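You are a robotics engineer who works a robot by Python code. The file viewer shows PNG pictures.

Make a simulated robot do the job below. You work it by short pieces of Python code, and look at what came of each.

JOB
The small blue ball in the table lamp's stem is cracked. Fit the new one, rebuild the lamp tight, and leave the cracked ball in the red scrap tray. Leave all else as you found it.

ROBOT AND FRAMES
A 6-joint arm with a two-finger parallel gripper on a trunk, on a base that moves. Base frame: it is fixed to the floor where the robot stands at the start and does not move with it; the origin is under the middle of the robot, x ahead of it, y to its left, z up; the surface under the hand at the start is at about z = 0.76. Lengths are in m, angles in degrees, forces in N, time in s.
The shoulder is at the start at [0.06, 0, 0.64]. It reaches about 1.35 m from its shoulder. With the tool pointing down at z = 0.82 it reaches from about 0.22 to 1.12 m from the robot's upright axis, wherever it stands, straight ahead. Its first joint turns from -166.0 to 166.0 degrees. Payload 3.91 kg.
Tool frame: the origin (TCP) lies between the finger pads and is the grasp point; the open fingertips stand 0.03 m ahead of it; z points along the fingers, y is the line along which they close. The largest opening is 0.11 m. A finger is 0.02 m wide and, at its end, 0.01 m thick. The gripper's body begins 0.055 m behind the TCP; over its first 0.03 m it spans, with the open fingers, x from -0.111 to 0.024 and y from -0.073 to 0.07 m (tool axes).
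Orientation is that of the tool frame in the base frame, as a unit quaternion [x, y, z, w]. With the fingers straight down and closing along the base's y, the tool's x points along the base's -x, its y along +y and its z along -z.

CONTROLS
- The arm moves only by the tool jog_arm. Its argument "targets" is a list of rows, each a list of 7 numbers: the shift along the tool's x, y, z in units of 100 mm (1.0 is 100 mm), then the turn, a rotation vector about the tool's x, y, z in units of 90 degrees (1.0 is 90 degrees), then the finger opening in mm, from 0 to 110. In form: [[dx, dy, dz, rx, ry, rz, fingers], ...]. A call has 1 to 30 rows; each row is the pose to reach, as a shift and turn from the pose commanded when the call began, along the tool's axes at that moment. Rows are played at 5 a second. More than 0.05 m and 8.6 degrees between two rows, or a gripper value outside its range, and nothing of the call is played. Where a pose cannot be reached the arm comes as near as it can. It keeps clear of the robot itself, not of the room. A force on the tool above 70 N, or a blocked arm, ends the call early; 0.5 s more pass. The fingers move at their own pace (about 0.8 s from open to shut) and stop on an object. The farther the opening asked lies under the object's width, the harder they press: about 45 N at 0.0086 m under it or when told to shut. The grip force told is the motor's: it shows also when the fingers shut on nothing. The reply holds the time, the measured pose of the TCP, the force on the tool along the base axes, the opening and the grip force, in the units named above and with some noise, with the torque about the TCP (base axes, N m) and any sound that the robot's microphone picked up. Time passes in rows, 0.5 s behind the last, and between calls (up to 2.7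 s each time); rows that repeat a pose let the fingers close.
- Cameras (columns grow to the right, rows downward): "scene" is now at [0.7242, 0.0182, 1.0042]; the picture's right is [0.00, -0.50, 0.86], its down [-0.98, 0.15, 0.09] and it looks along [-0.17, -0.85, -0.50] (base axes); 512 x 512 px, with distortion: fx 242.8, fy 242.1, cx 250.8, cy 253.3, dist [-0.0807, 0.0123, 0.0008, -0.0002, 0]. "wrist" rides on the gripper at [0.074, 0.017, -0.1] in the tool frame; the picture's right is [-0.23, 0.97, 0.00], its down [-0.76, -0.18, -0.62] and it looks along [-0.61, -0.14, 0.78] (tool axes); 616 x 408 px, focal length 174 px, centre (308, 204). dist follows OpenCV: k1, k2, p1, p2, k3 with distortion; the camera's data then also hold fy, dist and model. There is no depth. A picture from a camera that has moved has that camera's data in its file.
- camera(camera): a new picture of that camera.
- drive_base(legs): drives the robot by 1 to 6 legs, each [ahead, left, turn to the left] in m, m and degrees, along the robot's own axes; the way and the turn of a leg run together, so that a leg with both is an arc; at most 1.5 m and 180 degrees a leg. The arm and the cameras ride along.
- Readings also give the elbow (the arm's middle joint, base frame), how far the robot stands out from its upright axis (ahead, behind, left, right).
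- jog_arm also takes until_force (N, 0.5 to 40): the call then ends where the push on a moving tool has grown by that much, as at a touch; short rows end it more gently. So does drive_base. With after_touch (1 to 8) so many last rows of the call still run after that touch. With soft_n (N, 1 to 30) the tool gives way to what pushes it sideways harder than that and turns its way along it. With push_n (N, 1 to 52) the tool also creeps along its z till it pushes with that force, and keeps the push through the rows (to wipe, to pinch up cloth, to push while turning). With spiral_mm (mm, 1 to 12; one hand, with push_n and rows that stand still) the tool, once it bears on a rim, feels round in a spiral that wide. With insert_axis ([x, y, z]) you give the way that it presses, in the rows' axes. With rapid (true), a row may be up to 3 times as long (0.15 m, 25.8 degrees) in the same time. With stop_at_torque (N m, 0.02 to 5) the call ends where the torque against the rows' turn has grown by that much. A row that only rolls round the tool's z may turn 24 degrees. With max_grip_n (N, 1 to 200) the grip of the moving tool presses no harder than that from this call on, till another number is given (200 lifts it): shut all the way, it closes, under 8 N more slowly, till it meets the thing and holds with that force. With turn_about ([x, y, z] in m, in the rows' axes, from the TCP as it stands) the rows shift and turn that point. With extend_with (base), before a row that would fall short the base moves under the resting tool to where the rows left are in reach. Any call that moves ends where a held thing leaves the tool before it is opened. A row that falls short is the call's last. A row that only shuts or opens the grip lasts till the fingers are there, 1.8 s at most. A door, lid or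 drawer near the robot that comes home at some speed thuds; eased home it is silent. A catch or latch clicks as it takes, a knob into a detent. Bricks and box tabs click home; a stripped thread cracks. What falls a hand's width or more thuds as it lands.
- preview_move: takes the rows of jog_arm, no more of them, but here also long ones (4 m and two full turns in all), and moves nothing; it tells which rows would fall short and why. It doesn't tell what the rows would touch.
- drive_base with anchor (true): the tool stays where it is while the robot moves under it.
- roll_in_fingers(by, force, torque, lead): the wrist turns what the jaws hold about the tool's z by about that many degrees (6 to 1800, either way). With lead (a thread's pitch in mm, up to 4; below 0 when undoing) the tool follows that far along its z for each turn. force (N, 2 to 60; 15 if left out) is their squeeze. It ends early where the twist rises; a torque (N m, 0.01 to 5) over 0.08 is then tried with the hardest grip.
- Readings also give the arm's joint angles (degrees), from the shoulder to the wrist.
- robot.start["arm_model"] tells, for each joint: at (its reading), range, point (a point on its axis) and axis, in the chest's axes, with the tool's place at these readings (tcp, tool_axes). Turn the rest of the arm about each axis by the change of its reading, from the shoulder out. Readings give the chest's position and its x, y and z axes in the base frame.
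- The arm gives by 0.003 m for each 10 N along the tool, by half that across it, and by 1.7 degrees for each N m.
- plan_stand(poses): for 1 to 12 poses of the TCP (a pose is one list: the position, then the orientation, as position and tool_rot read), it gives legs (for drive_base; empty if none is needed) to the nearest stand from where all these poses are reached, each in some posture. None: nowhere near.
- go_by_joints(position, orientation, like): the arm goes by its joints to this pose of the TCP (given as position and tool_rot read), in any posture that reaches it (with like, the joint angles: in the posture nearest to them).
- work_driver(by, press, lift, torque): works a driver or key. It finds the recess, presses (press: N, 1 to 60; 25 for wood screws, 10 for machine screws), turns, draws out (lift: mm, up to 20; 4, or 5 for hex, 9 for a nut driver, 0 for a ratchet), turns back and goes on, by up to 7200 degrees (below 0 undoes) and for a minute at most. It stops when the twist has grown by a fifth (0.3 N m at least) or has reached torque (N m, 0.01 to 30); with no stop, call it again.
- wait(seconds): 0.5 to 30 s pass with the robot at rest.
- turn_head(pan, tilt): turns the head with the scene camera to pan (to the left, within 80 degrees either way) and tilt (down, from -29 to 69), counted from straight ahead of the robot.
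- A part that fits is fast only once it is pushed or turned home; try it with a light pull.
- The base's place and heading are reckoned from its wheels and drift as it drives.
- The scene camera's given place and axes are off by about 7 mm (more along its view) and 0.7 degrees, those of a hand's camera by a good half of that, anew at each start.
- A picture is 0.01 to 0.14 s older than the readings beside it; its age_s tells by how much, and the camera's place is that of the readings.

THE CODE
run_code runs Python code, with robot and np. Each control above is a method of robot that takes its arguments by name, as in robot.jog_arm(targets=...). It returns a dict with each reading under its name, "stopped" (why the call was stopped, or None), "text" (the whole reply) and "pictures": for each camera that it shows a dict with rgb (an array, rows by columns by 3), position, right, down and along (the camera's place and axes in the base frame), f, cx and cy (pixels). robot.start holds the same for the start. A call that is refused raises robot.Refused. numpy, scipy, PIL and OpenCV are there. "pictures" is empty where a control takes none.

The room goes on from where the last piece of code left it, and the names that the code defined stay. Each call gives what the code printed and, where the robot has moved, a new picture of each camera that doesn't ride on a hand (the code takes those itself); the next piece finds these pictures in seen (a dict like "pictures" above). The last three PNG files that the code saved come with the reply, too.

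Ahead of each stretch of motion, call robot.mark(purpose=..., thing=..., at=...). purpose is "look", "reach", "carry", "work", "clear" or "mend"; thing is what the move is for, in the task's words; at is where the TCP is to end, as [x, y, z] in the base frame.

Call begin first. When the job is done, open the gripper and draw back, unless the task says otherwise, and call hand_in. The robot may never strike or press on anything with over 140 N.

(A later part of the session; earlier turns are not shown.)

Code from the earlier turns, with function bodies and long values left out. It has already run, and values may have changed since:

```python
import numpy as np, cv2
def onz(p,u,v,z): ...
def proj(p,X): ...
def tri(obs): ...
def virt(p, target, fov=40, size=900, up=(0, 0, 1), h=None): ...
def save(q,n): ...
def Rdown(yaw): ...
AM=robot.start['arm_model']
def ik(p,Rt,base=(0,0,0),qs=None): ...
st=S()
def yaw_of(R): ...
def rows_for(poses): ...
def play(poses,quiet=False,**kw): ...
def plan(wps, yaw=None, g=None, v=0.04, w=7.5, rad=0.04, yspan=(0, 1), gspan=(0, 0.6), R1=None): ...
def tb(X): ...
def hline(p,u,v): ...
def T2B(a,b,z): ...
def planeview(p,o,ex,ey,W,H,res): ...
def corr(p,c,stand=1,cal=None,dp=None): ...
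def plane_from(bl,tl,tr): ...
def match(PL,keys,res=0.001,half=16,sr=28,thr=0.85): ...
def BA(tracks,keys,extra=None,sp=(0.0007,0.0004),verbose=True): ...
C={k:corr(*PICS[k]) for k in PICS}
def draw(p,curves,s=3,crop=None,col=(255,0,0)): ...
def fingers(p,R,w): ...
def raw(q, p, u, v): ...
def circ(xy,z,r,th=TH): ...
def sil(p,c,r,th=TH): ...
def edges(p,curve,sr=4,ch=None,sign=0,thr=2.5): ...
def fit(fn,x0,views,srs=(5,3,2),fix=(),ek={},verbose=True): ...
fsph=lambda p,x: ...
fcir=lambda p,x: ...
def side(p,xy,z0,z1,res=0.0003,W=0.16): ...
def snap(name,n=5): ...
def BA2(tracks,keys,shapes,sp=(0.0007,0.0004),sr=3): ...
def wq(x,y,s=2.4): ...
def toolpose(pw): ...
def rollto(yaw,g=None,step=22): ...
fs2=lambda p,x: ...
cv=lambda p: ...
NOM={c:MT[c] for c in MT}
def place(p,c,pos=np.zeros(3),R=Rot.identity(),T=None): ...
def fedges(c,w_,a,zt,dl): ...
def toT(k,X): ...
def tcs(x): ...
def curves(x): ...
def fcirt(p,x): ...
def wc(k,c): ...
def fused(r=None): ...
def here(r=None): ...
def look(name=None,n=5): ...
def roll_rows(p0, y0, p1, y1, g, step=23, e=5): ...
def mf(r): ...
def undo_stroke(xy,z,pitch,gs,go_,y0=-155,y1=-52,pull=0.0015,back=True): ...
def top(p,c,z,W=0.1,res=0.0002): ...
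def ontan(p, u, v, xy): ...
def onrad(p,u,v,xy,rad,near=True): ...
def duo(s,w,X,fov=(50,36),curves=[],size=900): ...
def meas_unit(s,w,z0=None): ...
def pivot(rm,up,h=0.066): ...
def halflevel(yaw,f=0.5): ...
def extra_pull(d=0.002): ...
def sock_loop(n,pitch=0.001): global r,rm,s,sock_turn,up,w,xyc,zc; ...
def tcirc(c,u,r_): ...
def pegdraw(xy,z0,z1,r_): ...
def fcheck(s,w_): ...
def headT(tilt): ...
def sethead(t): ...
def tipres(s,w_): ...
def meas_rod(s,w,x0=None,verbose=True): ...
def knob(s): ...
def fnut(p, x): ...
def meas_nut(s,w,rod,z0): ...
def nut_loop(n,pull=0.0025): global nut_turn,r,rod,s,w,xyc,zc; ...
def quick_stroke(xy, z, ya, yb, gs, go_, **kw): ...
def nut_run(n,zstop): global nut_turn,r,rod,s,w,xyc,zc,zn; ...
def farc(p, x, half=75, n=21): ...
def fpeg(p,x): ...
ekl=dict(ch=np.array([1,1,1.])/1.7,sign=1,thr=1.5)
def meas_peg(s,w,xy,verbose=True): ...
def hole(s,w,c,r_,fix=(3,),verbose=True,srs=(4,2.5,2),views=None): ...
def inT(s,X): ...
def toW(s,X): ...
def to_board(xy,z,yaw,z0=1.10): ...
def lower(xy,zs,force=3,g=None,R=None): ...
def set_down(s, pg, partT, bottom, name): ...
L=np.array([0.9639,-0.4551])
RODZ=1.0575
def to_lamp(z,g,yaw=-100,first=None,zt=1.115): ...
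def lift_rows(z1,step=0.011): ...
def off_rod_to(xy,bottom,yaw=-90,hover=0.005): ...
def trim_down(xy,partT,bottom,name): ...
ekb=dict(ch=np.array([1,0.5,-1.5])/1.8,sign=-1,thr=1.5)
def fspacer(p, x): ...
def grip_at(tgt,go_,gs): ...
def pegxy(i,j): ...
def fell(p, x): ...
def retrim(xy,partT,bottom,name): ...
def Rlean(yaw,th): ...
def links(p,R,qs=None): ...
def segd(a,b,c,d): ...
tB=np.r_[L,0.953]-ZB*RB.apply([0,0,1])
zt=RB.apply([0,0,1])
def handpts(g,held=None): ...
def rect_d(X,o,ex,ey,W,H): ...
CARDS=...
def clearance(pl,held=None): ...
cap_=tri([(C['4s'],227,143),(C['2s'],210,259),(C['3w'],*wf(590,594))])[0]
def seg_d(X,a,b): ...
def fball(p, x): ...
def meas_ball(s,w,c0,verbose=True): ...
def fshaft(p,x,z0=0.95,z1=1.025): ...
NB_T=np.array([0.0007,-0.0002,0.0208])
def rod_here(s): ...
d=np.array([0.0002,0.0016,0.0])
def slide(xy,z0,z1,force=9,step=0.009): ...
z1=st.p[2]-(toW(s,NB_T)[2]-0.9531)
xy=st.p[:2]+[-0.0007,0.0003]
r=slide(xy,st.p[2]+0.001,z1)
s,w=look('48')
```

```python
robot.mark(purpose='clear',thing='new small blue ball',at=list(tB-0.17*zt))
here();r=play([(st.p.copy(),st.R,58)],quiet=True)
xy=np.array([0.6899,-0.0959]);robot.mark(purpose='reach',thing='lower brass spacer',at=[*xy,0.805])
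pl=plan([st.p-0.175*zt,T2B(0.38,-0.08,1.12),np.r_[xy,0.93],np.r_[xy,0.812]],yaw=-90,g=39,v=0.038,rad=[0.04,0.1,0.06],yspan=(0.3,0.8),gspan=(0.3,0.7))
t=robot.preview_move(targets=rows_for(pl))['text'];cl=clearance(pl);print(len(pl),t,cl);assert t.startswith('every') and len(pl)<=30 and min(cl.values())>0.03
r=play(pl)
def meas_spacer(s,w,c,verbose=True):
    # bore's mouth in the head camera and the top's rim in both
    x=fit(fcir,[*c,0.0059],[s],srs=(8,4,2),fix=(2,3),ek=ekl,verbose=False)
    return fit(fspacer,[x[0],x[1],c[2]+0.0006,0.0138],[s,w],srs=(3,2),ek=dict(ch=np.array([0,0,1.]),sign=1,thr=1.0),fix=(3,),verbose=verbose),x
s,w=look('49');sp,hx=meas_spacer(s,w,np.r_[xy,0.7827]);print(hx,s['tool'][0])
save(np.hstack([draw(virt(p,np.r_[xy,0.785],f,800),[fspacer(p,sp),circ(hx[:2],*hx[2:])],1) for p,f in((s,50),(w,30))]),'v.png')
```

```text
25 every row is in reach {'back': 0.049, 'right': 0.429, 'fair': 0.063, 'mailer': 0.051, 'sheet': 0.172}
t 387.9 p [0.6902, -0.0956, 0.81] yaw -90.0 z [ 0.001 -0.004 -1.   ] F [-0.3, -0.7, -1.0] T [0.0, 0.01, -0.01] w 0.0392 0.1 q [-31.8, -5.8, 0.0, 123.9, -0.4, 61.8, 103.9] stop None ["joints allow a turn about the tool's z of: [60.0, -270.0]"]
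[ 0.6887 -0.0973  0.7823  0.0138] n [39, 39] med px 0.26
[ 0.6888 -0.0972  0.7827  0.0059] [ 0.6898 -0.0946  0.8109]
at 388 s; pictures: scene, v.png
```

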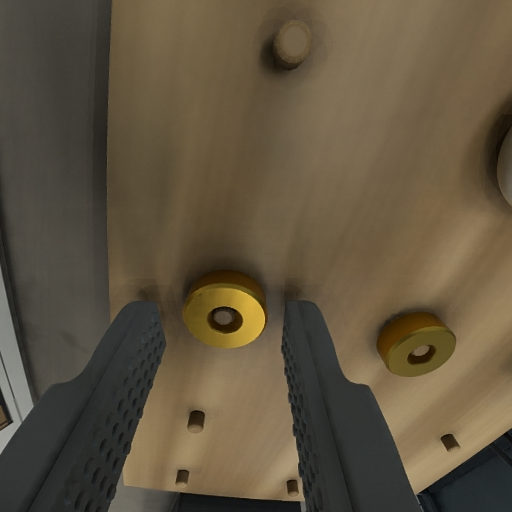

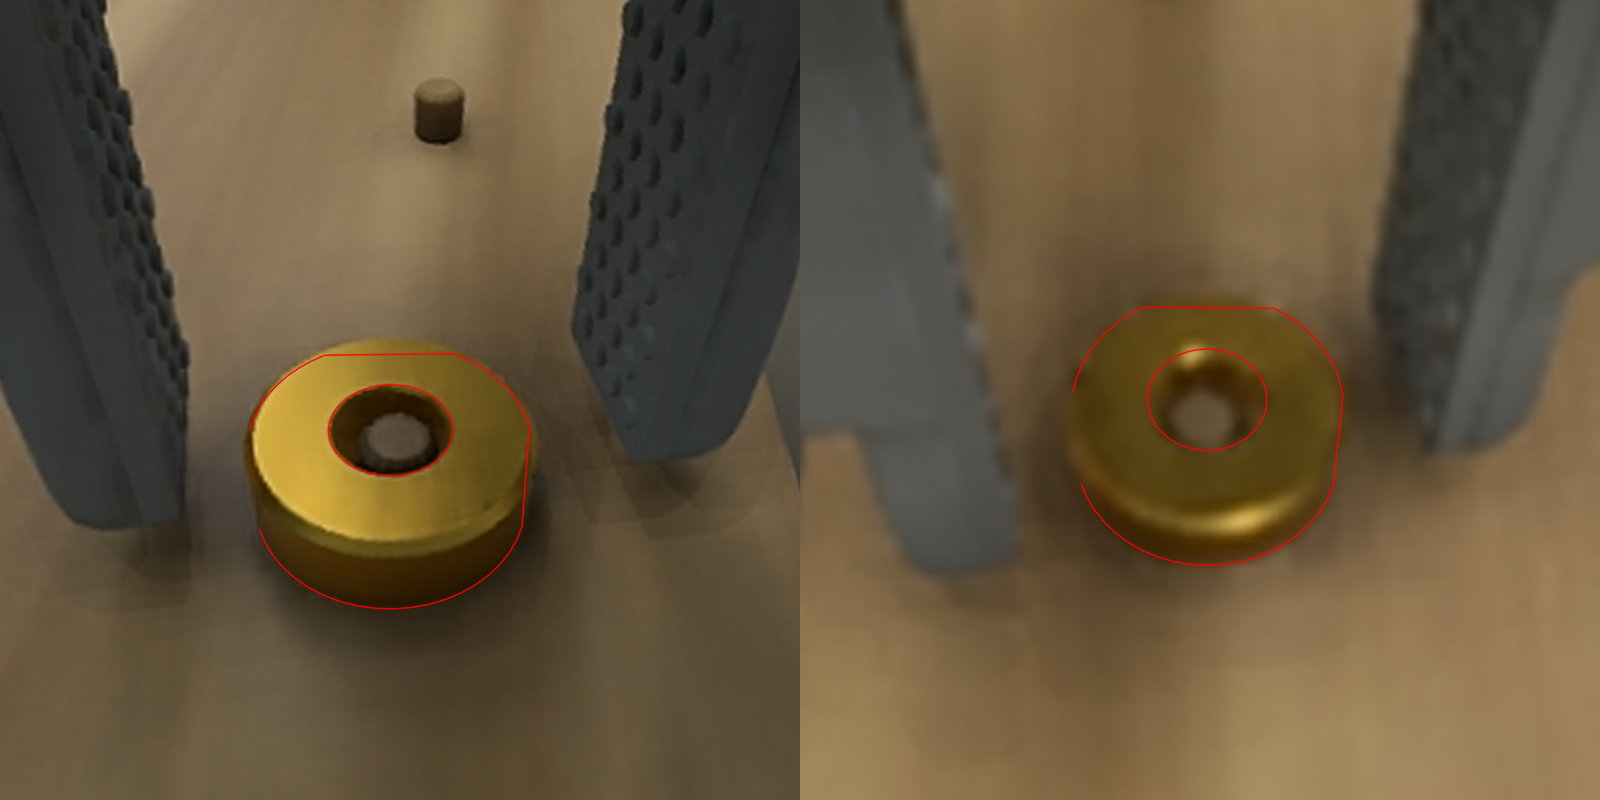

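```python
def pick(s,tgt,go_,gs,k=0.35):
    # part of the arm's stray dies away in the next move, so don't chase all of it
    p,R=s['tool'];st.p=p+(st.p-p)*k;st.R=R;mid=(st.p+tgt)/2
    r=play([(mid,R,go_),(tgt,R,go_),(tgt,R,go_),(tgt,R,gs),(tgt,R,gs)]);return r
def to_rod(partT,bottom,yaw=-100,gap=0.005):
    R=Rdown(yaw);tH=np.r_[L,RODZ+gap]-R.apply([partT[0],partT[1],bottom])
    pre=[(st.p+[0,0,dz],st.R,st.g) for dz in(0.003,0.011)];keep=st.p.copy();st.p=pre[-1][0].copy()
    pl=pre+plan([np.r_[st.p[:2],0.94],T2B(0.38,-0.05,tH[2]+0.025),tH+[0,0,0.03],tH+[0,0,0.005]],yaw=yaw,v=0.04,rad=[0.06,0.1,0.022]);st.p=keep
    pl+=[(tH+[0,0,dz],R,st.g) for dz in(0.002,0.0007,0)]
    t=robot.preview_move(targets=rows_for(pl))['text'];assert t.startswith('every') and len(pl)<=30,(t,len(pl))
    return play(pl)
r=pick(s,np.r_[sp[:2],0.8052],36,21)
assert 0.025<r['gripper_width']<0.028
s,w=look('50');sp,hx=meas_spacer(s,w,np.r_[sp[:2],0.7827]);print(inT(s,sp[:3]),inT(s,hx[:3]));PT_=inT(s,sp[:3]);bot=s['tool'][0][2]-0.7725;print(bot)
here();robot.mark(purpose='carry',thing='lower brass spacer',at=[*L,0.9734+bot])
r=to_rod(PT_,bot)
s,w=look('51');sp=fit(fspacer,np.r_[toW(s,PT_),0.0138],[s,w],srs=(3,2),ek=ekb);print(inT(s,sp[:3]),s['tool'][0],rod_here(s),rod_here(w))
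save(duo(s,w,np.r_[L,1.045],fov=(44,30),curves=[circ(L,1.031,0.005)]),'v.png')
```

```text
t 389.5 p [0.689, -0.0977, 0.8046] yaw -90.0 z [ 0.    -0.006 -1.   ] F [-0.5, -0.6, 0.9] T [0.02, -0.01, 0.01] w 0.0268 26.7 q [-31.5, -5.5, 0.0, 124.3, -0.4, 61.2, 103.6] stop None ['mean force: [0.05, -0.05, 0.02]', "joints allow a turn about the tool's z of: [70.0, -270.0]"]
[ 0.6896 -0.0972  0.7833  0.0138] n [39, 39] med px 0.46
[ 0.0004 -0.0002  0.0213] [0.0011 0.     0.0219]
0.0320988214592145
t 391.9 p [0.7167, -0.1677, 1.0047] yaw -93.6 z [-0.001 -0.001 -1.   ] F [0.6, 0.2, -0.4] T [-0.03, 0.01, 0.0] w 0.0204 0.1 q [-22.9, -8.6, 0.0, 105.7, -0.1, 82.9, 98.4] stop stopped in row 11: the held thing left the tool; the commanded pose is now the measured one ["joints allow a turn about the tool's z of: [70.0, -270.0]", 'heard: thud', 'stopped in row 11: the held thing left the tool; the commanded pose is now the measured one']
[ 0.7158 -0.1671  0.9827  0.013 ] n [7, 9] med px 0.41
[-0.0002 -0.0007  0.0214] [ 0.7164 -0.1669  1.0042] [ 0.9639 -0.4551] [ 0.9638 -0.4551]
at 392 s; pictures: scene, v.png
```

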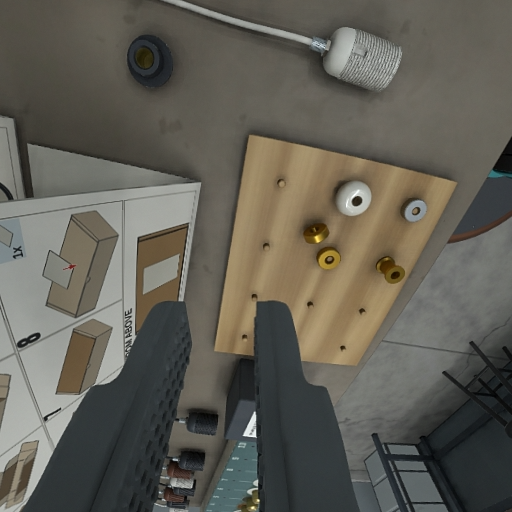

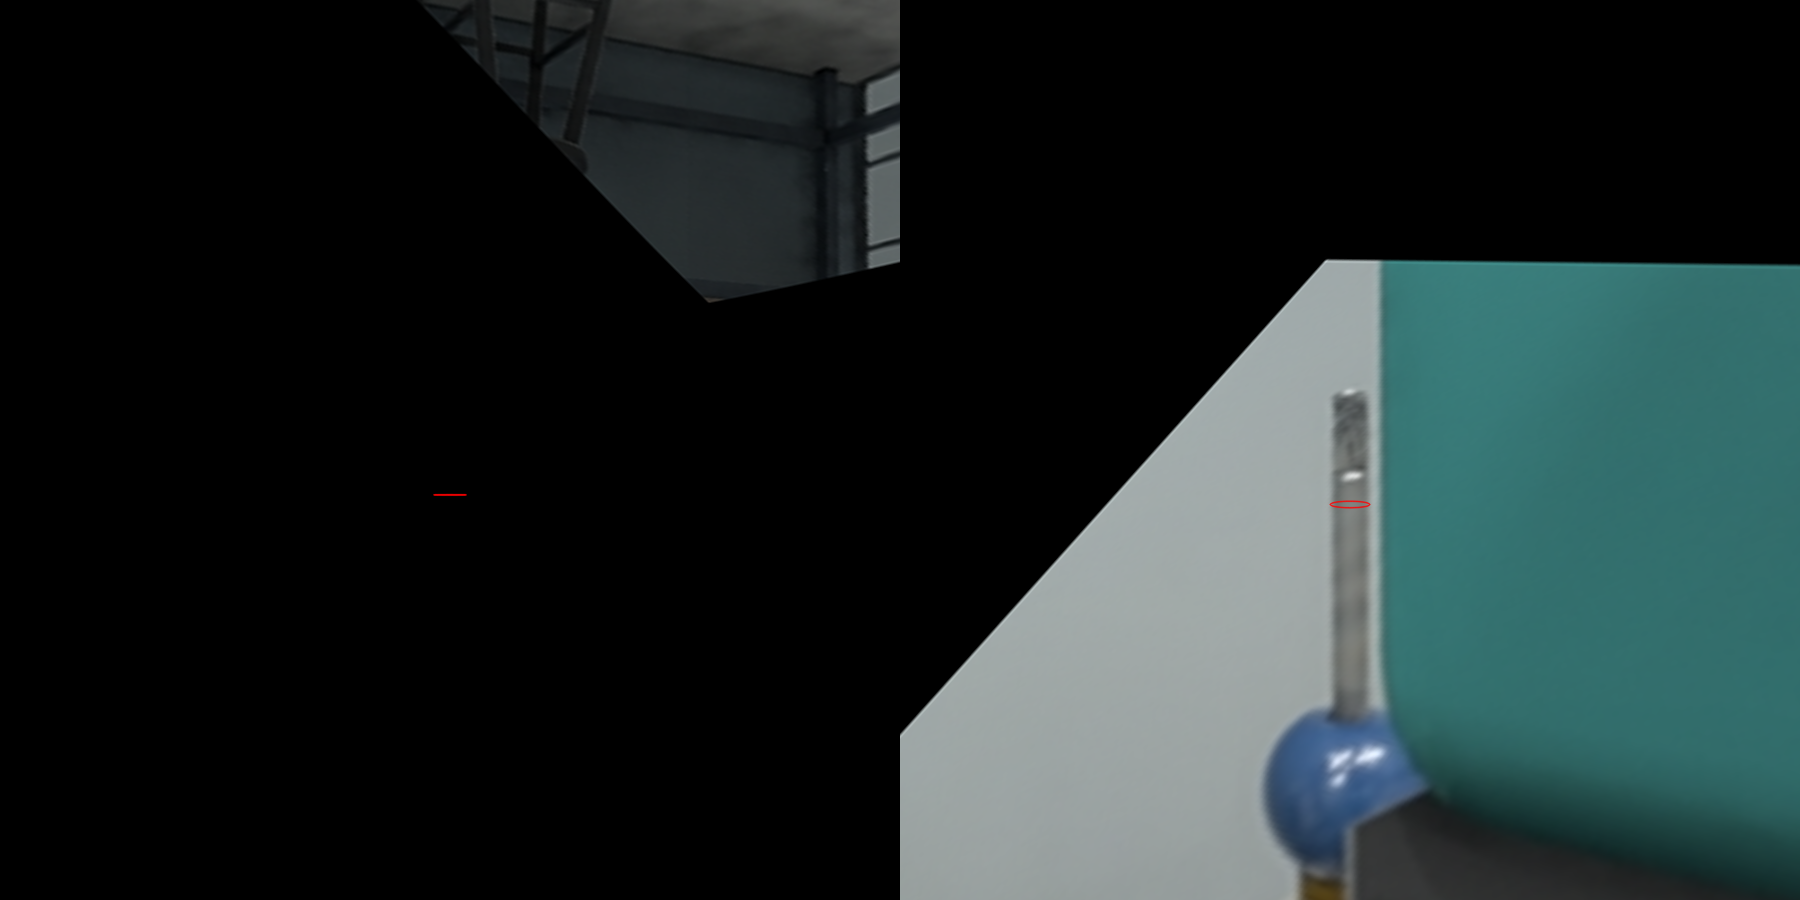

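```python
s,w=look('52');print(s['tool'][0],r['text'])
c=onz(s,316,233,0.782);print(c,tb(c))
a_=virt(s,c,24,900);b_=virt(w,c,24,900)
save(np.hstack([a_['rgb'],b_['rgb']]),'v.png')
save(np.hstack([virt(C['50s'],np.r_[0.689,-0.097,0.785],45,800)['rgb'],virt(C['50w'],np.r_[0.689,-0.097,0.785],28,800)['rgb']]),'v2.png')
```

```text
[ 0.7164 -0.1665  1.0037] t: 391.9
position: [0.7167, -0.1677, 1.0047]
tool_rot: [0.729, 0.684, -0.001, 0.0]
force: [0.6, 0.2, -0.4]
wrist_torque: [-0.03, 0.01, 0.0]
gripper_width: 0.0204
gripper_force: 0.1
joint angles: [-22.9, -8.6, 0.0, 105.7, -0.1, 82.9, 98.4]
elbow: [0.1678, -0.2122, 1.2325]
joints allow a turn about the tool's z of: [70.0, -270.0]
robot x, y, heading: [0.1532, -0.1923, -18.2]
stands out: [0.589, 0.305, 0.305, 0.305]
chest position: [0.2102, -0.2094, 0.6397]
chest axes: [[0.9502, -0.3116, -0.0018], [0.3116, 0.9502, -0.0009], [0.0019, 0.0003, 1.0]]
head pan, tilt: [0.1, 27.9]
heard: thud
stopped in row 11: the held thing left the tool; the commanded pose is now the measured one
[ 0.6331 -0.1133  0.782 ] [0.196 0.081 0.782]
at 392 s; pictures: v.png, v2.png
```

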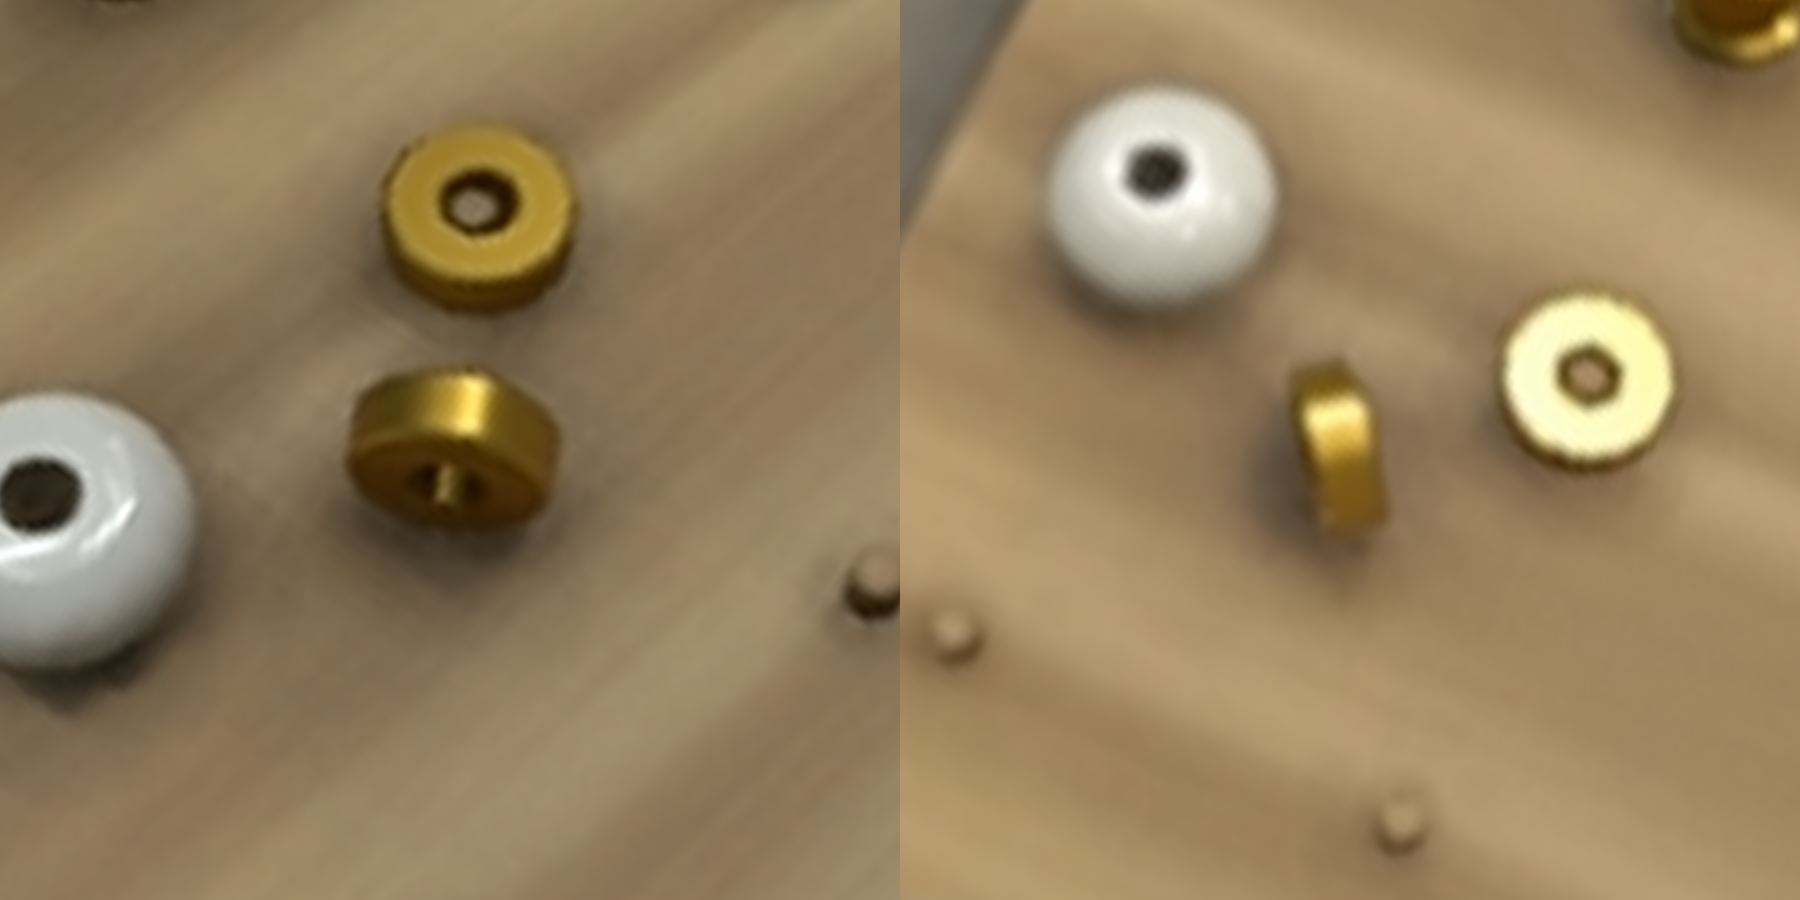

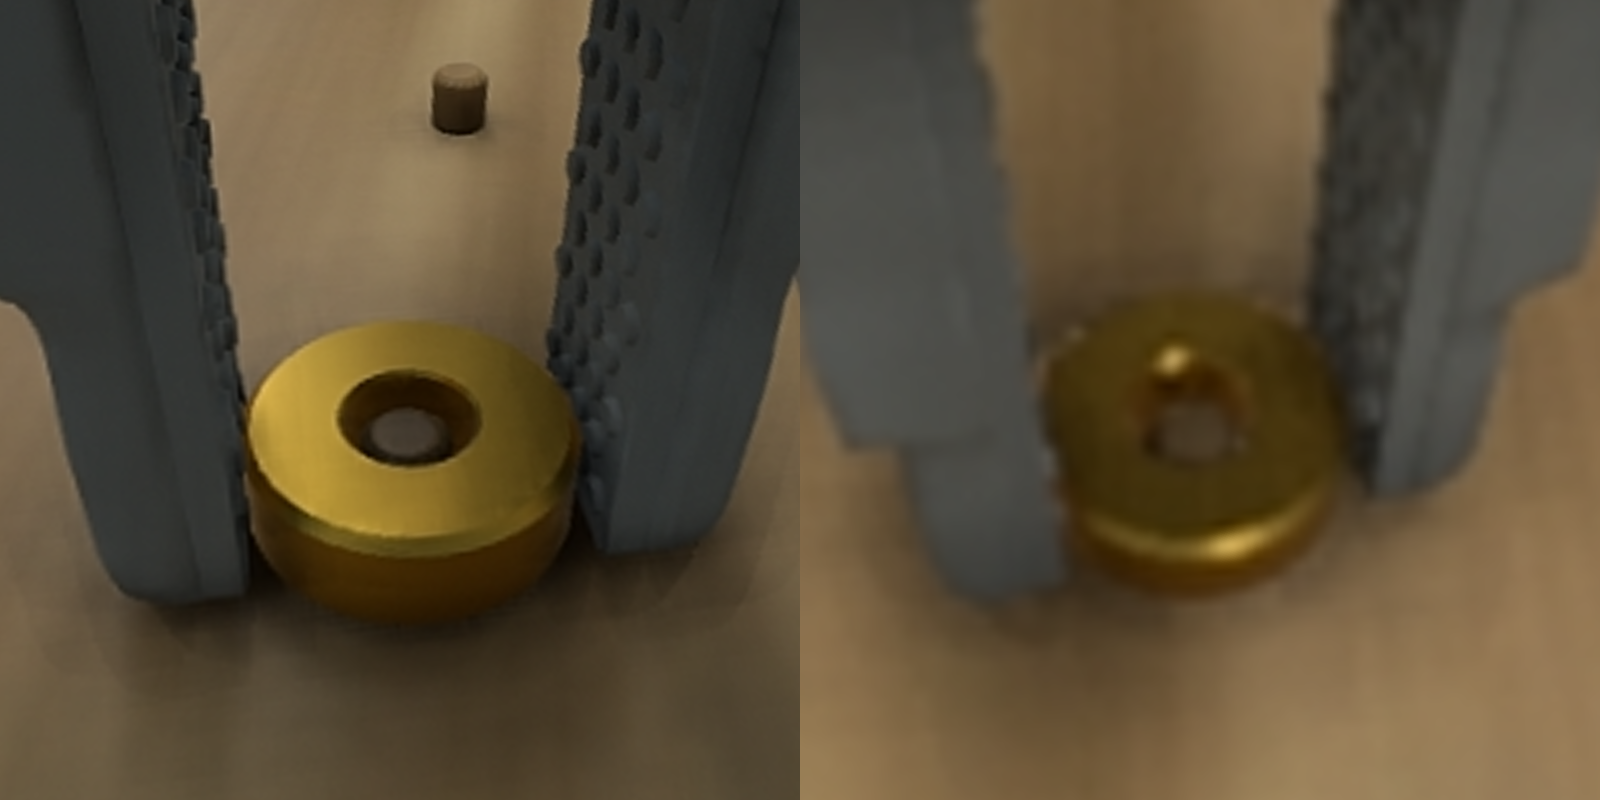

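```python
def cyl(c,axis,r_=0.0137,hh=0.0043):
    axis=np.array(axis)/np.linalg.norm(axis);return [tcirc(np.array(c)+sg*hh*axis,axis,r_) for sg in(1,-1)]
def fcyl(p,c,axis,r_=0.0137,hh=0.0043,n=60):
    # outline of a short cylinder as 3-D points, in order round the picture
    A,B=cyl(c,axis,r_,hh);P=np.vstack([A[:-1],B[:-1]]);uv=proj(p,P).astype(np.float32)
    return P,cv2.convexHull(uv,returnPoints=False)[:,0]
def fit_cyl(views,x0,mk,ek,fix=(),srs=(4,2.5,2)):
    x=np.array(x0,float)
    for sr in srs:
        idx_={id(p):fcyl(p,*mk(x))[1] for p in views}
        fn=lambda p,y:np.vstack([c[:-1] for c in cyl(*mk(y))])[idx_[id(p)]]
        x=fit(fn,x,views,srs=(sr,),fix=fix,ek=ek,verbose=sr==srs[-1])
    return x
mk=lambda x:(x[:3],[np.cos(x[3]),np.sin(x[3]),0])
c0,e=tri([(a_,455,450),(b_,437,450)]);print(c0,e)
ekB=dict(ch=np.array([0,0,1.]),sign=1,thr=1.0)
fs_=fit_cyl([s,w],[*c0[:2],0.7862,np.radians(-60)],mk,ekB);print(np.degrees(fs_[3]))
save(np.hstack([draw(virt(p,fs_[:3],12,800),cyl(*mk(fs_)),1) for p in(s,w)]),'v.png')
az=np.degrees(fs_[3])
PARTS={'disc':(np.r_[pegxy(1,3),0.783],0.019),'spA':(np.r_[pegxy(1,2),0.7775],0.015),'neck':(np.r_[pegxy(2,2),0.787],0.017),'cap':(cap_+[0,0,0.005],0.022),'peg03':(np.array([0.6712,-0.1705,0.777]),0.005),'peg02':(np.array([0.69,-0.096,0.777]),0.005)}
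for th in(-40,-45):
    R=Rlean(az+180,th);p=fs_[:3]-R.apply([0.002,0,0.0232]);X=p+R.apply(handpts(40))
    print(th,{k:round(np.linalg.norm(X-c_,axis=1).min()-r_,3) for k,(c_,r_) in PARTS.items()},np.round(np.sort(X[:,2])[:6],3),clearance([(p,R,40)]),np.round(links(p,R,[-20,-10,120,0,60,-100])[0]))
    R2=Rlean(73,90+th);p2=np.r_[L,0.98]-R2.apply([0.002,0,0.0232]);q,e,pts=links(p2,R2,[0,19,70,0,90,-80]);print(np.round(q),clearance([(p2,R2,40)]),[tb(x) for x in pts[2:]])
    p2=p2+[0,0,0.115];print(np.round(links(p2,R2,q)[0]))
```

```text
[ 0.6351 -0.115   0.7866] [array([0., 0.]), array([ 0., -0.])]
[ 0.6345 -0.1149  0.7853 -1.1259] n [74, 72] med px 0.22
-64.5085895341306
-40 {'disc': np.float64(0.007), 'spA': np.float64(0.027), 'neck': np.float64(0.068), 'cap': np.float64(0.076), 'peg03': np.float64(0.05), 'peg02': np.float64(0.024)} [0.775 0.775 0.788 0.788 0.805 0.805] {'back': 0.39, 'right': 0.747, 'fair': 0.079, 'mailer': 0.06, 'sheet': 0.245} [ -14.   -3.  128.   35.   80. -133.]
[-13.  22.  78. -49.  92. -75.] {'back': 0.052, 'right': 0.671, 'fair': 0.079, 'mailer': 0.083, 'sheet': 0.028} [array([ 0.078, -0.084,  1.174]), array([ 0.254, -0.046,  1.189]), array([0.612, 0.03 , 1.125]), array([ 0.613, -0.023,  1.08 ])]
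[-13.  22.  66. -50. 100. -84.]
-45 {'disc': np.float64(0.008), 'spA': np.float64(0.027), 'neck': np.float64(0.068), 'cap': np.float64(0.064), 'peg03': np.float64(0.044), 'peg02': np.float64(0.024)} [0.775 0.775 0.789 0.789 0.793 0.793] {'back': 0.384, 'right': 0.744, 'fair': 0.069, 'mailer': 0.055, 'sheet': 0.233} [ -13.   -2.  128.   38.   83. -136.]
[-12.  21.  77. -44.  91. -76.] {'back': 0.052, 'right': 0.671, 'fair': 0.079, 'mailer': 0.093, 'sheet': 0.034} [array([ 0.075, -0.089,  1.175]), array([ 0.251, -0.054,  1.195]), array([0.612, 0.017, 1.14 ]), array([ 0.613, -0.033,  1.09 ])]
[-12.  22.  64. -45. 100. -85.]
at 392 s; pictures: v.png
```

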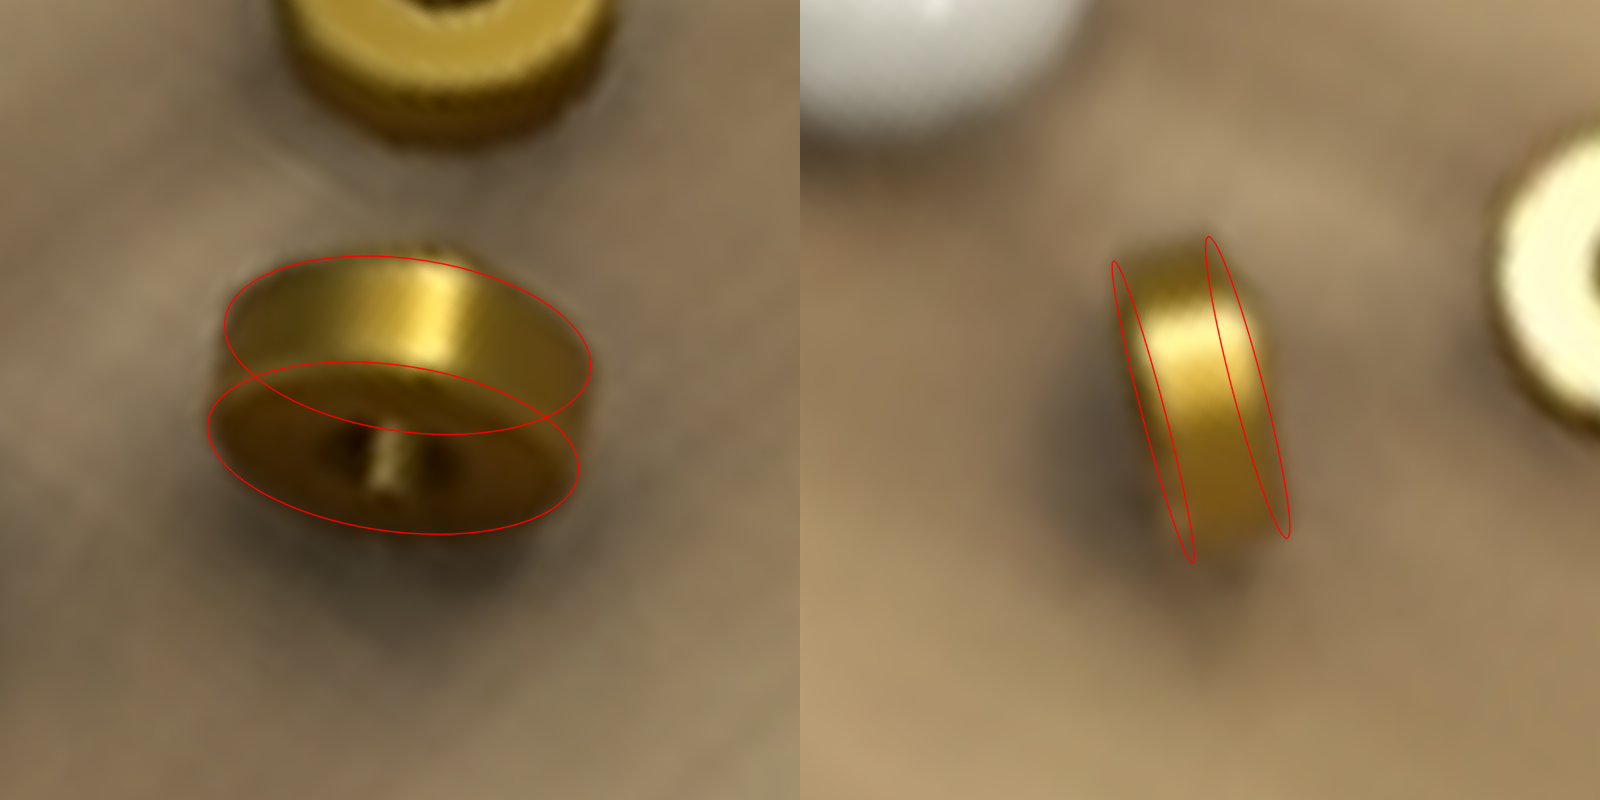

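```python
import inspect, types
here();s,w=look('m0',3)
print(s['tool'][0],yaw_of(s['tool'][1]))
save(cv2.resize(s['rgb'],None,fx=2,fy=2,interpolation=cv2.INTER_CUBIC),'a.png')
save(cv2.resize(w['rgb'],None,fx=2,fy=2,interpolation=cv2.INTER_CUBIC),'b.png')
save(duo(s,w,[0.62,-0.12,0.786],(30,30)),'c.png')
```

```text
[ 0.7164 -0.1665  1.0037] -93.60487958740983
at 392 s; pictures: a.png, b.png, c.png
```

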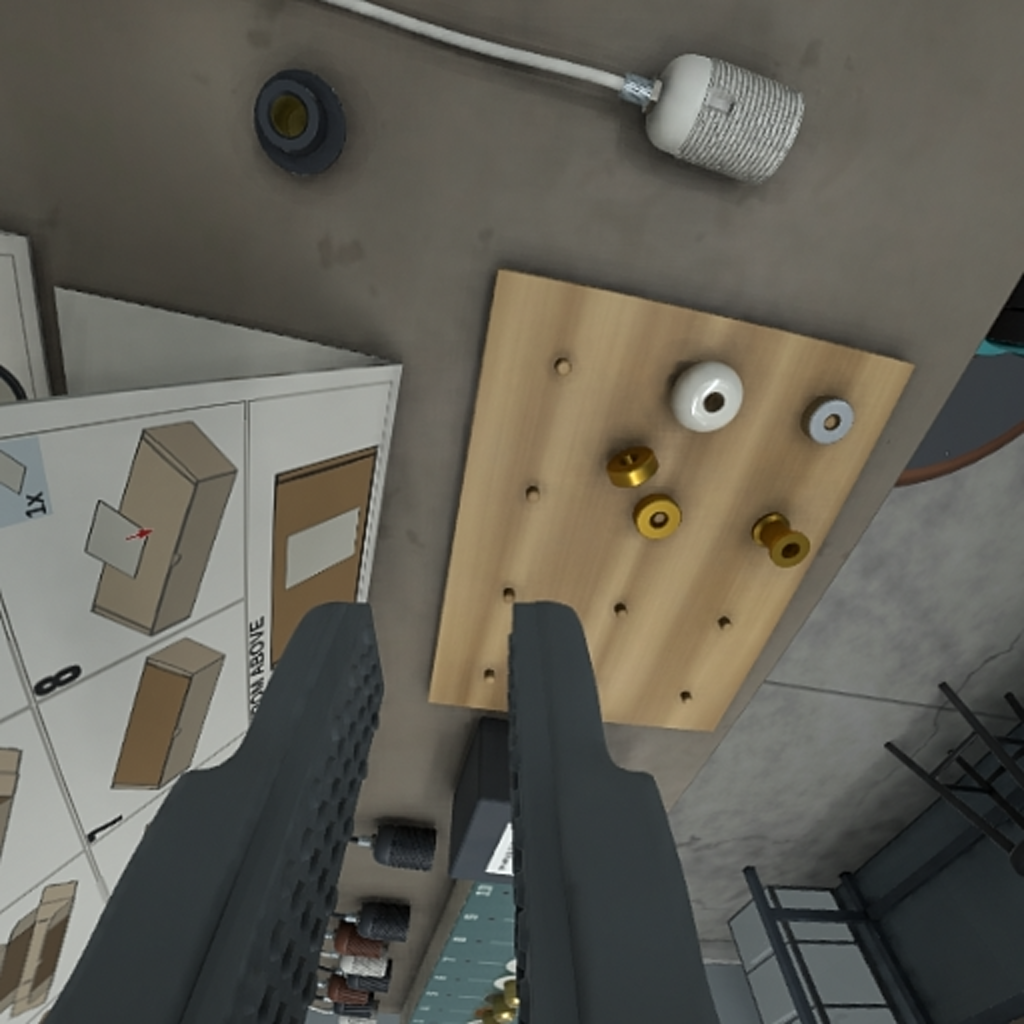

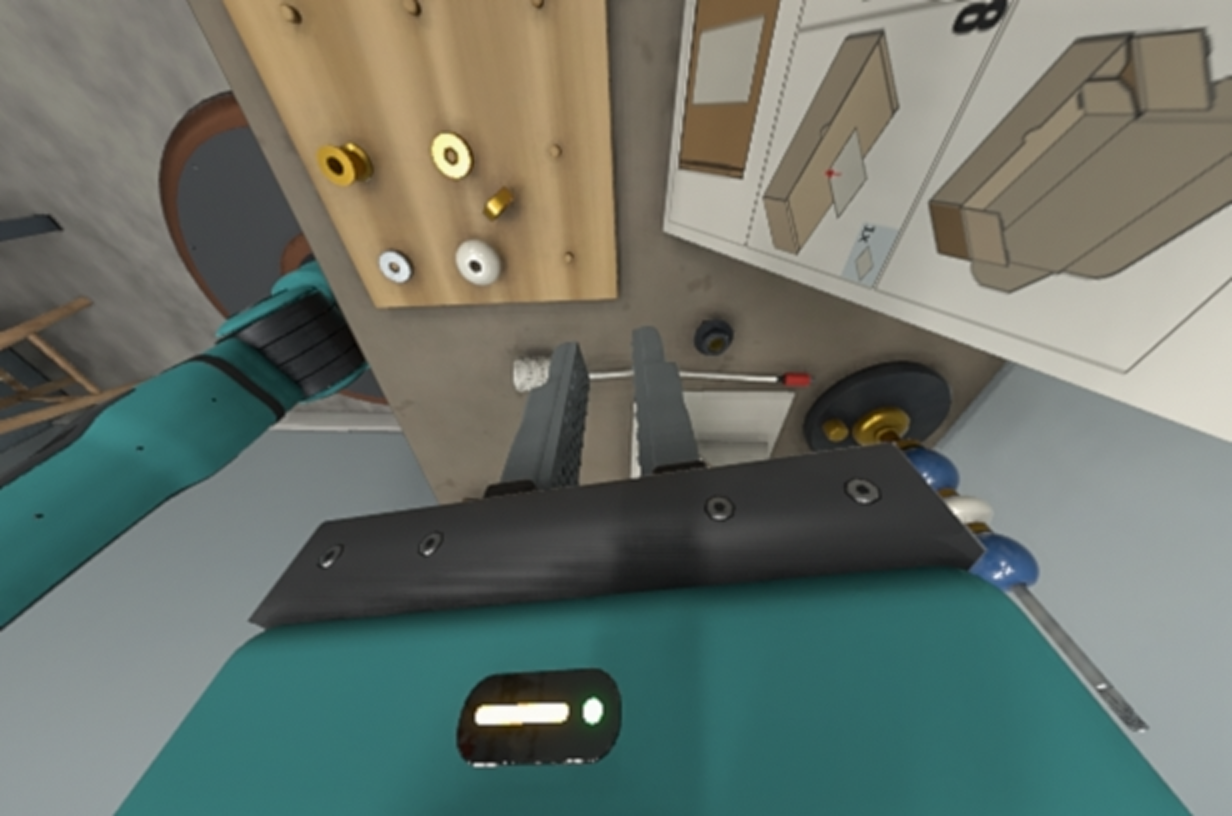

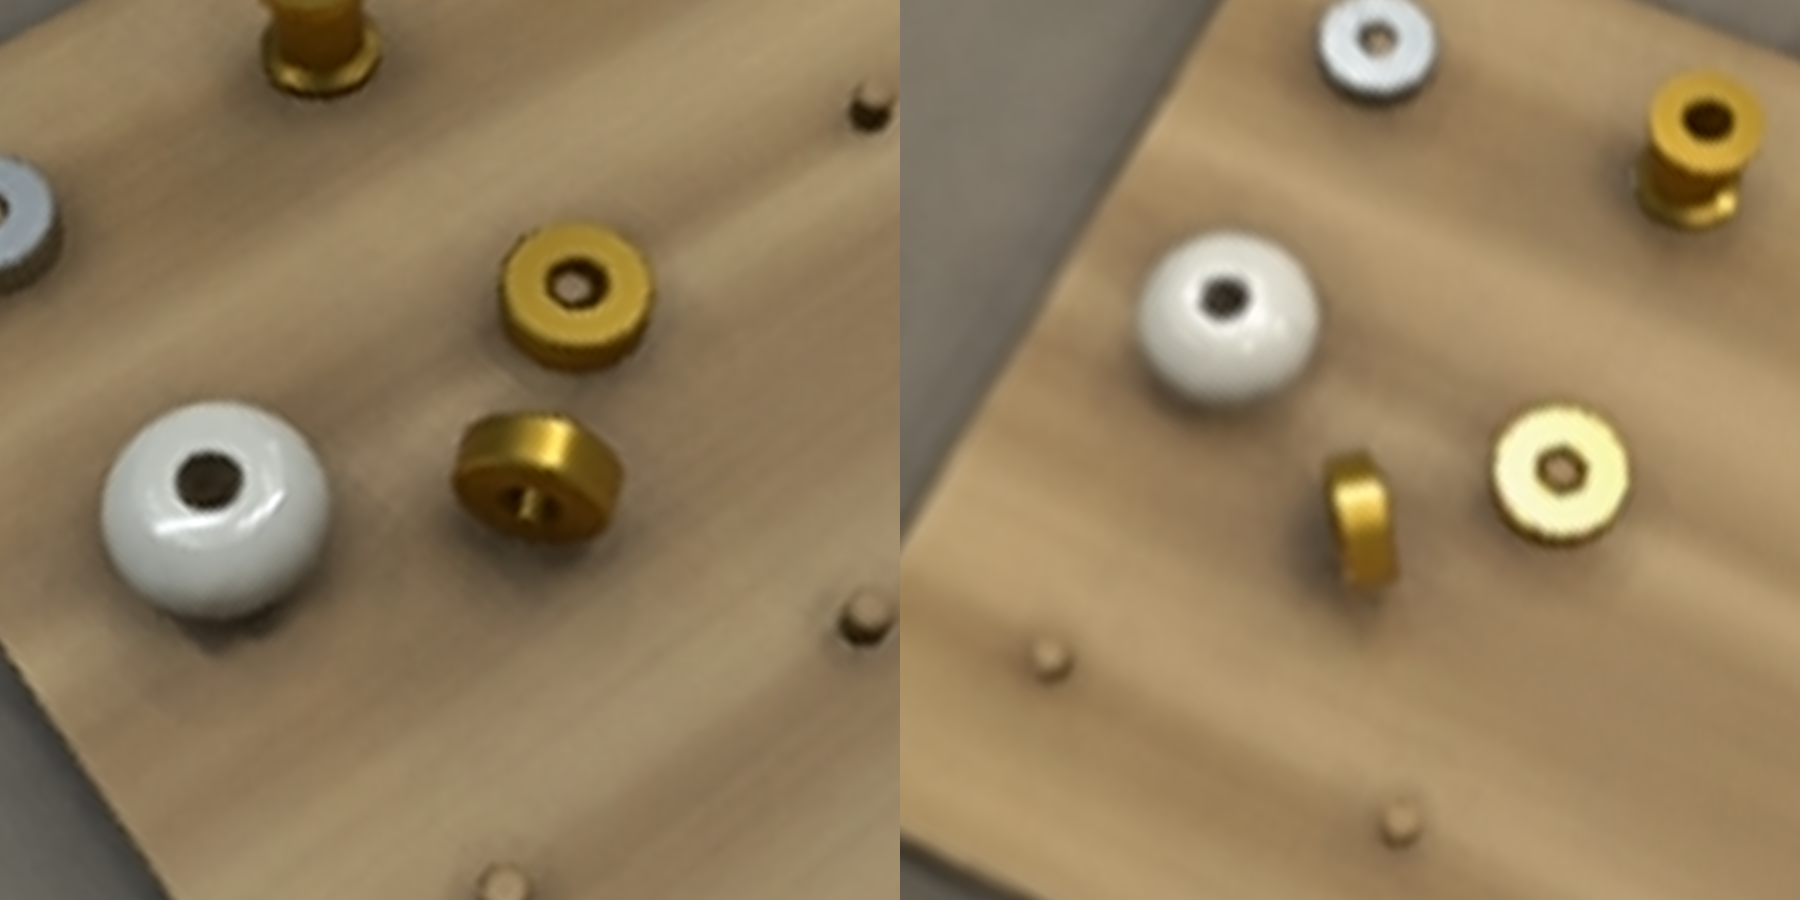

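```python
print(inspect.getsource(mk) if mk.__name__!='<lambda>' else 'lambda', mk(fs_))
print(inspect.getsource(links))
print(CARDS, NOM['s'][0],NOM['w'][0])
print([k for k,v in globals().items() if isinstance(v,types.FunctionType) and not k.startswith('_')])
print(st.last['joint angles'])
print(robot.start['arm_model'])
```

```text
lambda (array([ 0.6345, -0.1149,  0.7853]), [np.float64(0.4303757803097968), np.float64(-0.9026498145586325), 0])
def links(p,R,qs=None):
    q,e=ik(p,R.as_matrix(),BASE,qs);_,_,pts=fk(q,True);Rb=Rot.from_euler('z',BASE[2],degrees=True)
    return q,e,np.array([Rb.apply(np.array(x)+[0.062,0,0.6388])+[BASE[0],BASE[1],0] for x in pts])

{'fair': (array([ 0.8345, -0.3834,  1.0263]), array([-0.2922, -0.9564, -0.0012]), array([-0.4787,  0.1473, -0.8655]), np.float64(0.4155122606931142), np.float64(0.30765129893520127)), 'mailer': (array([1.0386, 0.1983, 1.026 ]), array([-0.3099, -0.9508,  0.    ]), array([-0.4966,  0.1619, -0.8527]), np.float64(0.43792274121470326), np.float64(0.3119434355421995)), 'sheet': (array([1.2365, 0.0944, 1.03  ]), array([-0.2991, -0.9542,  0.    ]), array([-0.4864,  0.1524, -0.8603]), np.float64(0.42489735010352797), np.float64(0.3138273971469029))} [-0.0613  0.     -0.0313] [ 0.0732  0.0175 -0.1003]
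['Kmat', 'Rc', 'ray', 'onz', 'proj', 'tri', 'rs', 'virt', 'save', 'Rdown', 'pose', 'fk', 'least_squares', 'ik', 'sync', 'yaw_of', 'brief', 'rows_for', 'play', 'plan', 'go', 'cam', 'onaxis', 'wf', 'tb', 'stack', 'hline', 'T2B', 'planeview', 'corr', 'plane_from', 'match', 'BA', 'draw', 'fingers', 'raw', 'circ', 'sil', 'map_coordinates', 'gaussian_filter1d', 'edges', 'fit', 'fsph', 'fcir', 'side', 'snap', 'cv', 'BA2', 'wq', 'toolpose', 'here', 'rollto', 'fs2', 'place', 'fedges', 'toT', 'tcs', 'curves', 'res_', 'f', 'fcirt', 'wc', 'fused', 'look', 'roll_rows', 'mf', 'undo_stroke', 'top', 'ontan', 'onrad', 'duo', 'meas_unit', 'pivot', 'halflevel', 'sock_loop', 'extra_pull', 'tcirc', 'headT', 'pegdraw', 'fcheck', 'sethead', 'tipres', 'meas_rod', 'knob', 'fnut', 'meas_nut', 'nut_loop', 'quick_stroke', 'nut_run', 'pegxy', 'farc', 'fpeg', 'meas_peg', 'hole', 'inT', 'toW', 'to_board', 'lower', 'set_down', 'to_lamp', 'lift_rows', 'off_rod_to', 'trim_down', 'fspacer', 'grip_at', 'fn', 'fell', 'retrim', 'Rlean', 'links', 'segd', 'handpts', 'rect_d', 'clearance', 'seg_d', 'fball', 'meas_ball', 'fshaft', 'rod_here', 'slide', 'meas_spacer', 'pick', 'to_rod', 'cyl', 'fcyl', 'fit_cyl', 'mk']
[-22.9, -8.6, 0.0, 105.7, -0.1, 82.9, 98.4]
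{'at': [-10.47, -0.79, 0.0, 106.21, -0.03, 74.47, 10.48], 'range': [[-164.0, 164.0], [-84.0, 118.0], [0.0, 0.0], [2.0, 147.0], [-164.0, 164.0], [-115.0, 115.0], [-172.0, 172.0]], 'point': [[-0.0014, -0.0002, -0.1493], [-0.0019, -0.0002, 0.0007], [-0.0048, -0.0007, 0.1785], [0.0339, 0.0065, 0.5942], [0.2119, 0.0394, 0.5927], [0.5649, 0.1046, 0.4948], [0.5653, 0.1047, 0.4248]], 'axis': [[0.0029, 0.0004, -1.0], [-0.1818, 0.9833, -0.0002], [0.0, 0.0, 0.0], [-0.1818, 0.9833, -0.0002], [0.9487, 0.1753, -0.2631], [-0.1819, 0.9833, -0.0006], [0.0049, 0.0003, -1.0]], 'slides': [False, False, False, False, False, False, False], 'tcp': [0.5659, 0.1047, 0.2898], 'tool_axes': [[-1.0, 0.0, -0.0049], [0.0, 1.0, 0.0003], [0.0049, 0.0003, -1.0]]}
at 392 s; pictures: none, as the robot has not moved
```

```python
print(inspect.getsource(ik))
cB=fs_[:3].copy();PT=np.array([0.002,0,0.0232])
def show(p,R,g=36):
    q,e,pts=links(p,R);print(np.round(q,0),np.round(e,4),clearance([(p,R,g)]))
for yaw,th in((az,-45),(az,-30),(az,0),(az,25),(az+180,-45),(az+180,-30),(az+180,0)):
    R=Rlean(yaw,th);print('pick',round(yaw),th,end=' ');show(cB-R.apply(PT),R)
for yaw,th in((73,45),(90,45),(110,45),(60,45),(73,60),(-107,-45),(-107,-65),(-107,45),(-60,45)):
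    R=Rlean(yaw,th)
    for z in(1.07,0.985):
        print('lamp',yaw,th,z,end=' ');show(np.r_[L,z]-R.apply(PT),R)
```

```text
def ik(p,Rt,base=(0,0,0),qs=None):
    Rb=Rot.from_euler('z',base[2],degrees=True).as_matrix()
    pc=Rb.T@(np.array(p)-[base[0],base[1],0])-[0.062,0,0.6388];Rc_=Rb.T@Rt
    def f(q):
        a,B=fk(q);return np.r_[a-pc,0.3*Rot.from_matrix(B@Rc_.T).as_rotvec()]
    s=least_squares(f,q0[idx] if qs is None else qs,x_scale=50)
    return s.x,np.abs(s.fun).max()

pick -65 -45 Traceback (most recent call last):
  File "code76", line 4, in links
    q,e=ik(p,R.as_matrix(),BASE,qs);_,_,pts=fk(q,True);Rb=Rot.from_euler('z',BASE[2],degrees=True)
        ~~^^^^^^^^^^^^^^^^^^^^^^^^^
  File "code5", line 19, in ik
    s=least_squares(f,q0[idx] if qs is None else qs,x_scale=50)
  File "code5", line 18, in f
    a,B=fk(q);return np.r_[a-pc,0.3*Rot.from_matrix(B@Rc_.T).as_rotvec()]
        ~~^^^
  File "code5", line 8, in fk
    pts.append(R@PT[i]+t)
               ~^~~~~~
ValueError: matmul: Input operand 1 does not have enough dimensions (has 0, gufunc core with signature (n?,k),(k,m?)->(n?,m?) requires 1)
at 392 s; pictures: none, as the robot has not moved
```

```python
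PT=np.array(AM['point'])
pT=np.array([0.002,0,0.0232])
for yaw,th in((az,-45),(az,-30),(az,0),(az,25),(az+180,-45),(az+180,-30),(az+180,0)):
    R=Rlean(yaw,th);print('pick',round(yaw),th,end=' ');show(cB-R.apply(pT),R)
for yaw,th in((73,45),(90,45),(110,45),(60,45),(73,60),(-107,-45),(-107,-65),(-107,45),(-60,45)):
    R=Rlean(yaw,th)
    for z in(1.07,0.985):
        print('lamp',yaw,th,z,end=' ');show(np.r_[L,z]-R.apply(pT),R)
```

```text
pick -65 -45 [-52.  -8. 134. -48.  71. 122.] 0.0 {'back': 0.5, 'right': 0.871, 'fair': 0.214, 'mailer': 0.099, 'sheet': 0.324}
pick -65 -30 [-46. -11. 132. -34.  64. 109.] 0.0 {'back': 0.483, 'right': 0.854, 'fair': 0.211, 'mailer': 0.098, 'sheet': 0.319}
pick -65 0 [-31. -11. 129.   0.  62.  77.] 0.0 {'back': 0.434, 'right': 0.801, 'fair': 0.155, 'mailer': 0.082, 'sheet': 0.283}
pick -65 25 [-19.  -7. 128.  24.  72.  55.] 0.0 {'back': 0.389, 'right': 0.752, 'fair': 0.093, 'mailer': 0.058, 'sheet': 0.241}
pick 115 -45 [ -13.   -2.  128.   38.   83. -136.] 0.0 {'back': 0.384, 'right': 0.744, 'fair': 0.069, 'mailer': 0.055, 'sheet': 0.233}
pick 115 -30 [ -18.   -6.  128.   28.   74. -128.] 0.0 {'back': 0.405, 'right': 0.756, 'fair': 0.101, 'mailer': 0.071, 'sheet': 0.264}
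pick 115 0 [ -31.  -11.  129.    0.   62. -103.] 0.0 {'back': 0.46, 'right': 0.802, 'fair': 0.168, 'mailer': 0.1, 'sheet': 0.304}
lamp 73 45 1.07 [-12.  22.  68. -45.  98. -83.] 0.0 {'back': 0.052, 'right': 0.671, 'fair': 0.118, 'mailer': 0.113, 'sheet': 0.077}
lamp 73 45 0.985 [-12.  21.  77. -44.  92. -77.] 0.0 {'back': 0.052, 'right': 0.671, 'fair': 0.081, 'mailer': 0.093, 'sheet': 0.036}
lamp 90 45 1.07 [-12.  16.  75. -45.  85. -93.] 0.0 {'back': 0.066, 'right': 0.664, 'fair': 0.1, 'mailer': 0.091, 'sheet': 0.114}
lamp 90 45 0.985 [-12.  16.  84. -46.  79. -87.] 0.0 {'back': 0.066, 'right': 0.664, 'fair': 0.06, 'mailer': 0.038, 'sheet': 0.076}
lamp 110 45 1.07 [ -11.   11.   82.  -42.   69. -108.] 0.0 {'back': 0.09, 'right': 0.657, 'fair': 0.069, 'mailer': 0.093, 'sheet': 0.14}
lamp 110 45 0.985 [ -11.   11.   91.  -45.   62. -101.] 0.0 {'back': 0.09, 'right': 0.657, 'fair': 0.045, 'mailer': 0.036, 'sheet': 0.106}
lamp 60 45 1.07 [-11.  26.  61. -43. 108. -76.] 0.0 {'back': 0.02, 'right': 0.666, 'fair': 0.122, 'mailer': 0.145, 'sheet': 0.058}
lamp 60 45 0.985 [-11.  25.  71. -42. 101. -69.] 0.0 {'back': 0.02, 'right': 0.666, 'fair': 0.094, 'mailer': 0.116, 'sheet': 0.016}
lamp 73 60 1.07 [-14.  22.  72. -59.  99. -80.] 0.0 {'back': 0.052, 'right': 0.672, 'fair': 0.108, 'mailer': 0.1, 'sheet': 0.058}
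lamp 73 60 0.985 [-14.  23.  80. -58.  95. -73.] 0.0 {'back': 0.052, 'right': 0.672, 'fair': 0.081, 'mailer': 0.07, 'sheet': 0.024}
lamp -107 -45 1.07 [-12.  22.  67. -45.  98.  97.] 0.0 {'back': 0.052, 'right': 0.664, 'fair': 0.119, 'mailer': 0.143, 'sheet': 0.075}
lamp -107 -45 0.985 [-12.  21.  77. -44.  92. 103.] 0.0 {'back': 0.052, 'right': 0.664, 'fair': 0.082, 'mailer': 0.099, 'sheet': 0.038}
lamp -107 -65 1.07 [-15.  22.  73. -63. 100. 101.] 0.0 {'back': 0.052, 'right': 0.671, 'fair': 0.106, 'mailer': 0.107, 'sheet': 0.049}
lamp -107 -65 0.985 [-15.  23.  81. -62.  96. 108.] 0.0 {'back': 0.052, 'right': 0.671, 'fair': 0.082, 'mailer': 0.068, 'sheet': 0.005}
lamp -107 45 1.07 [ 11.  22.  67.  44. 100.  82.] 0.0 {'back': 0.05, 'right': 0.472, 'fair': 0.11, 'mailer': 0.227, 'sheet': 0.188}
lamp -107 45 0.985 [11. 22. 76. 44. 93. 76.] 0.0 {'back': 0.05, 'right': 0.472, 'fair': 0.075, 'mailer': 0.226, 'sheet': 0.174}
lamp -60 45 1.07 [  7.  36.  44.  34. 134.  52.] 0.0 {'back': -0.057, 'right': 0.514, 'fair': 0.126, 'mailer': 0.233, 'sheet': 0.18}
lamp -60 45 0.985 [  7.  34.  56.  30. 125.  45.] 0.0 {'back': -0.057, 'right': 0.514, 'fair': 0.125, 'mailer': 0.232, 'sheet': 0.16}
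at 392 s; pictures: none, as the robot has not moved
```

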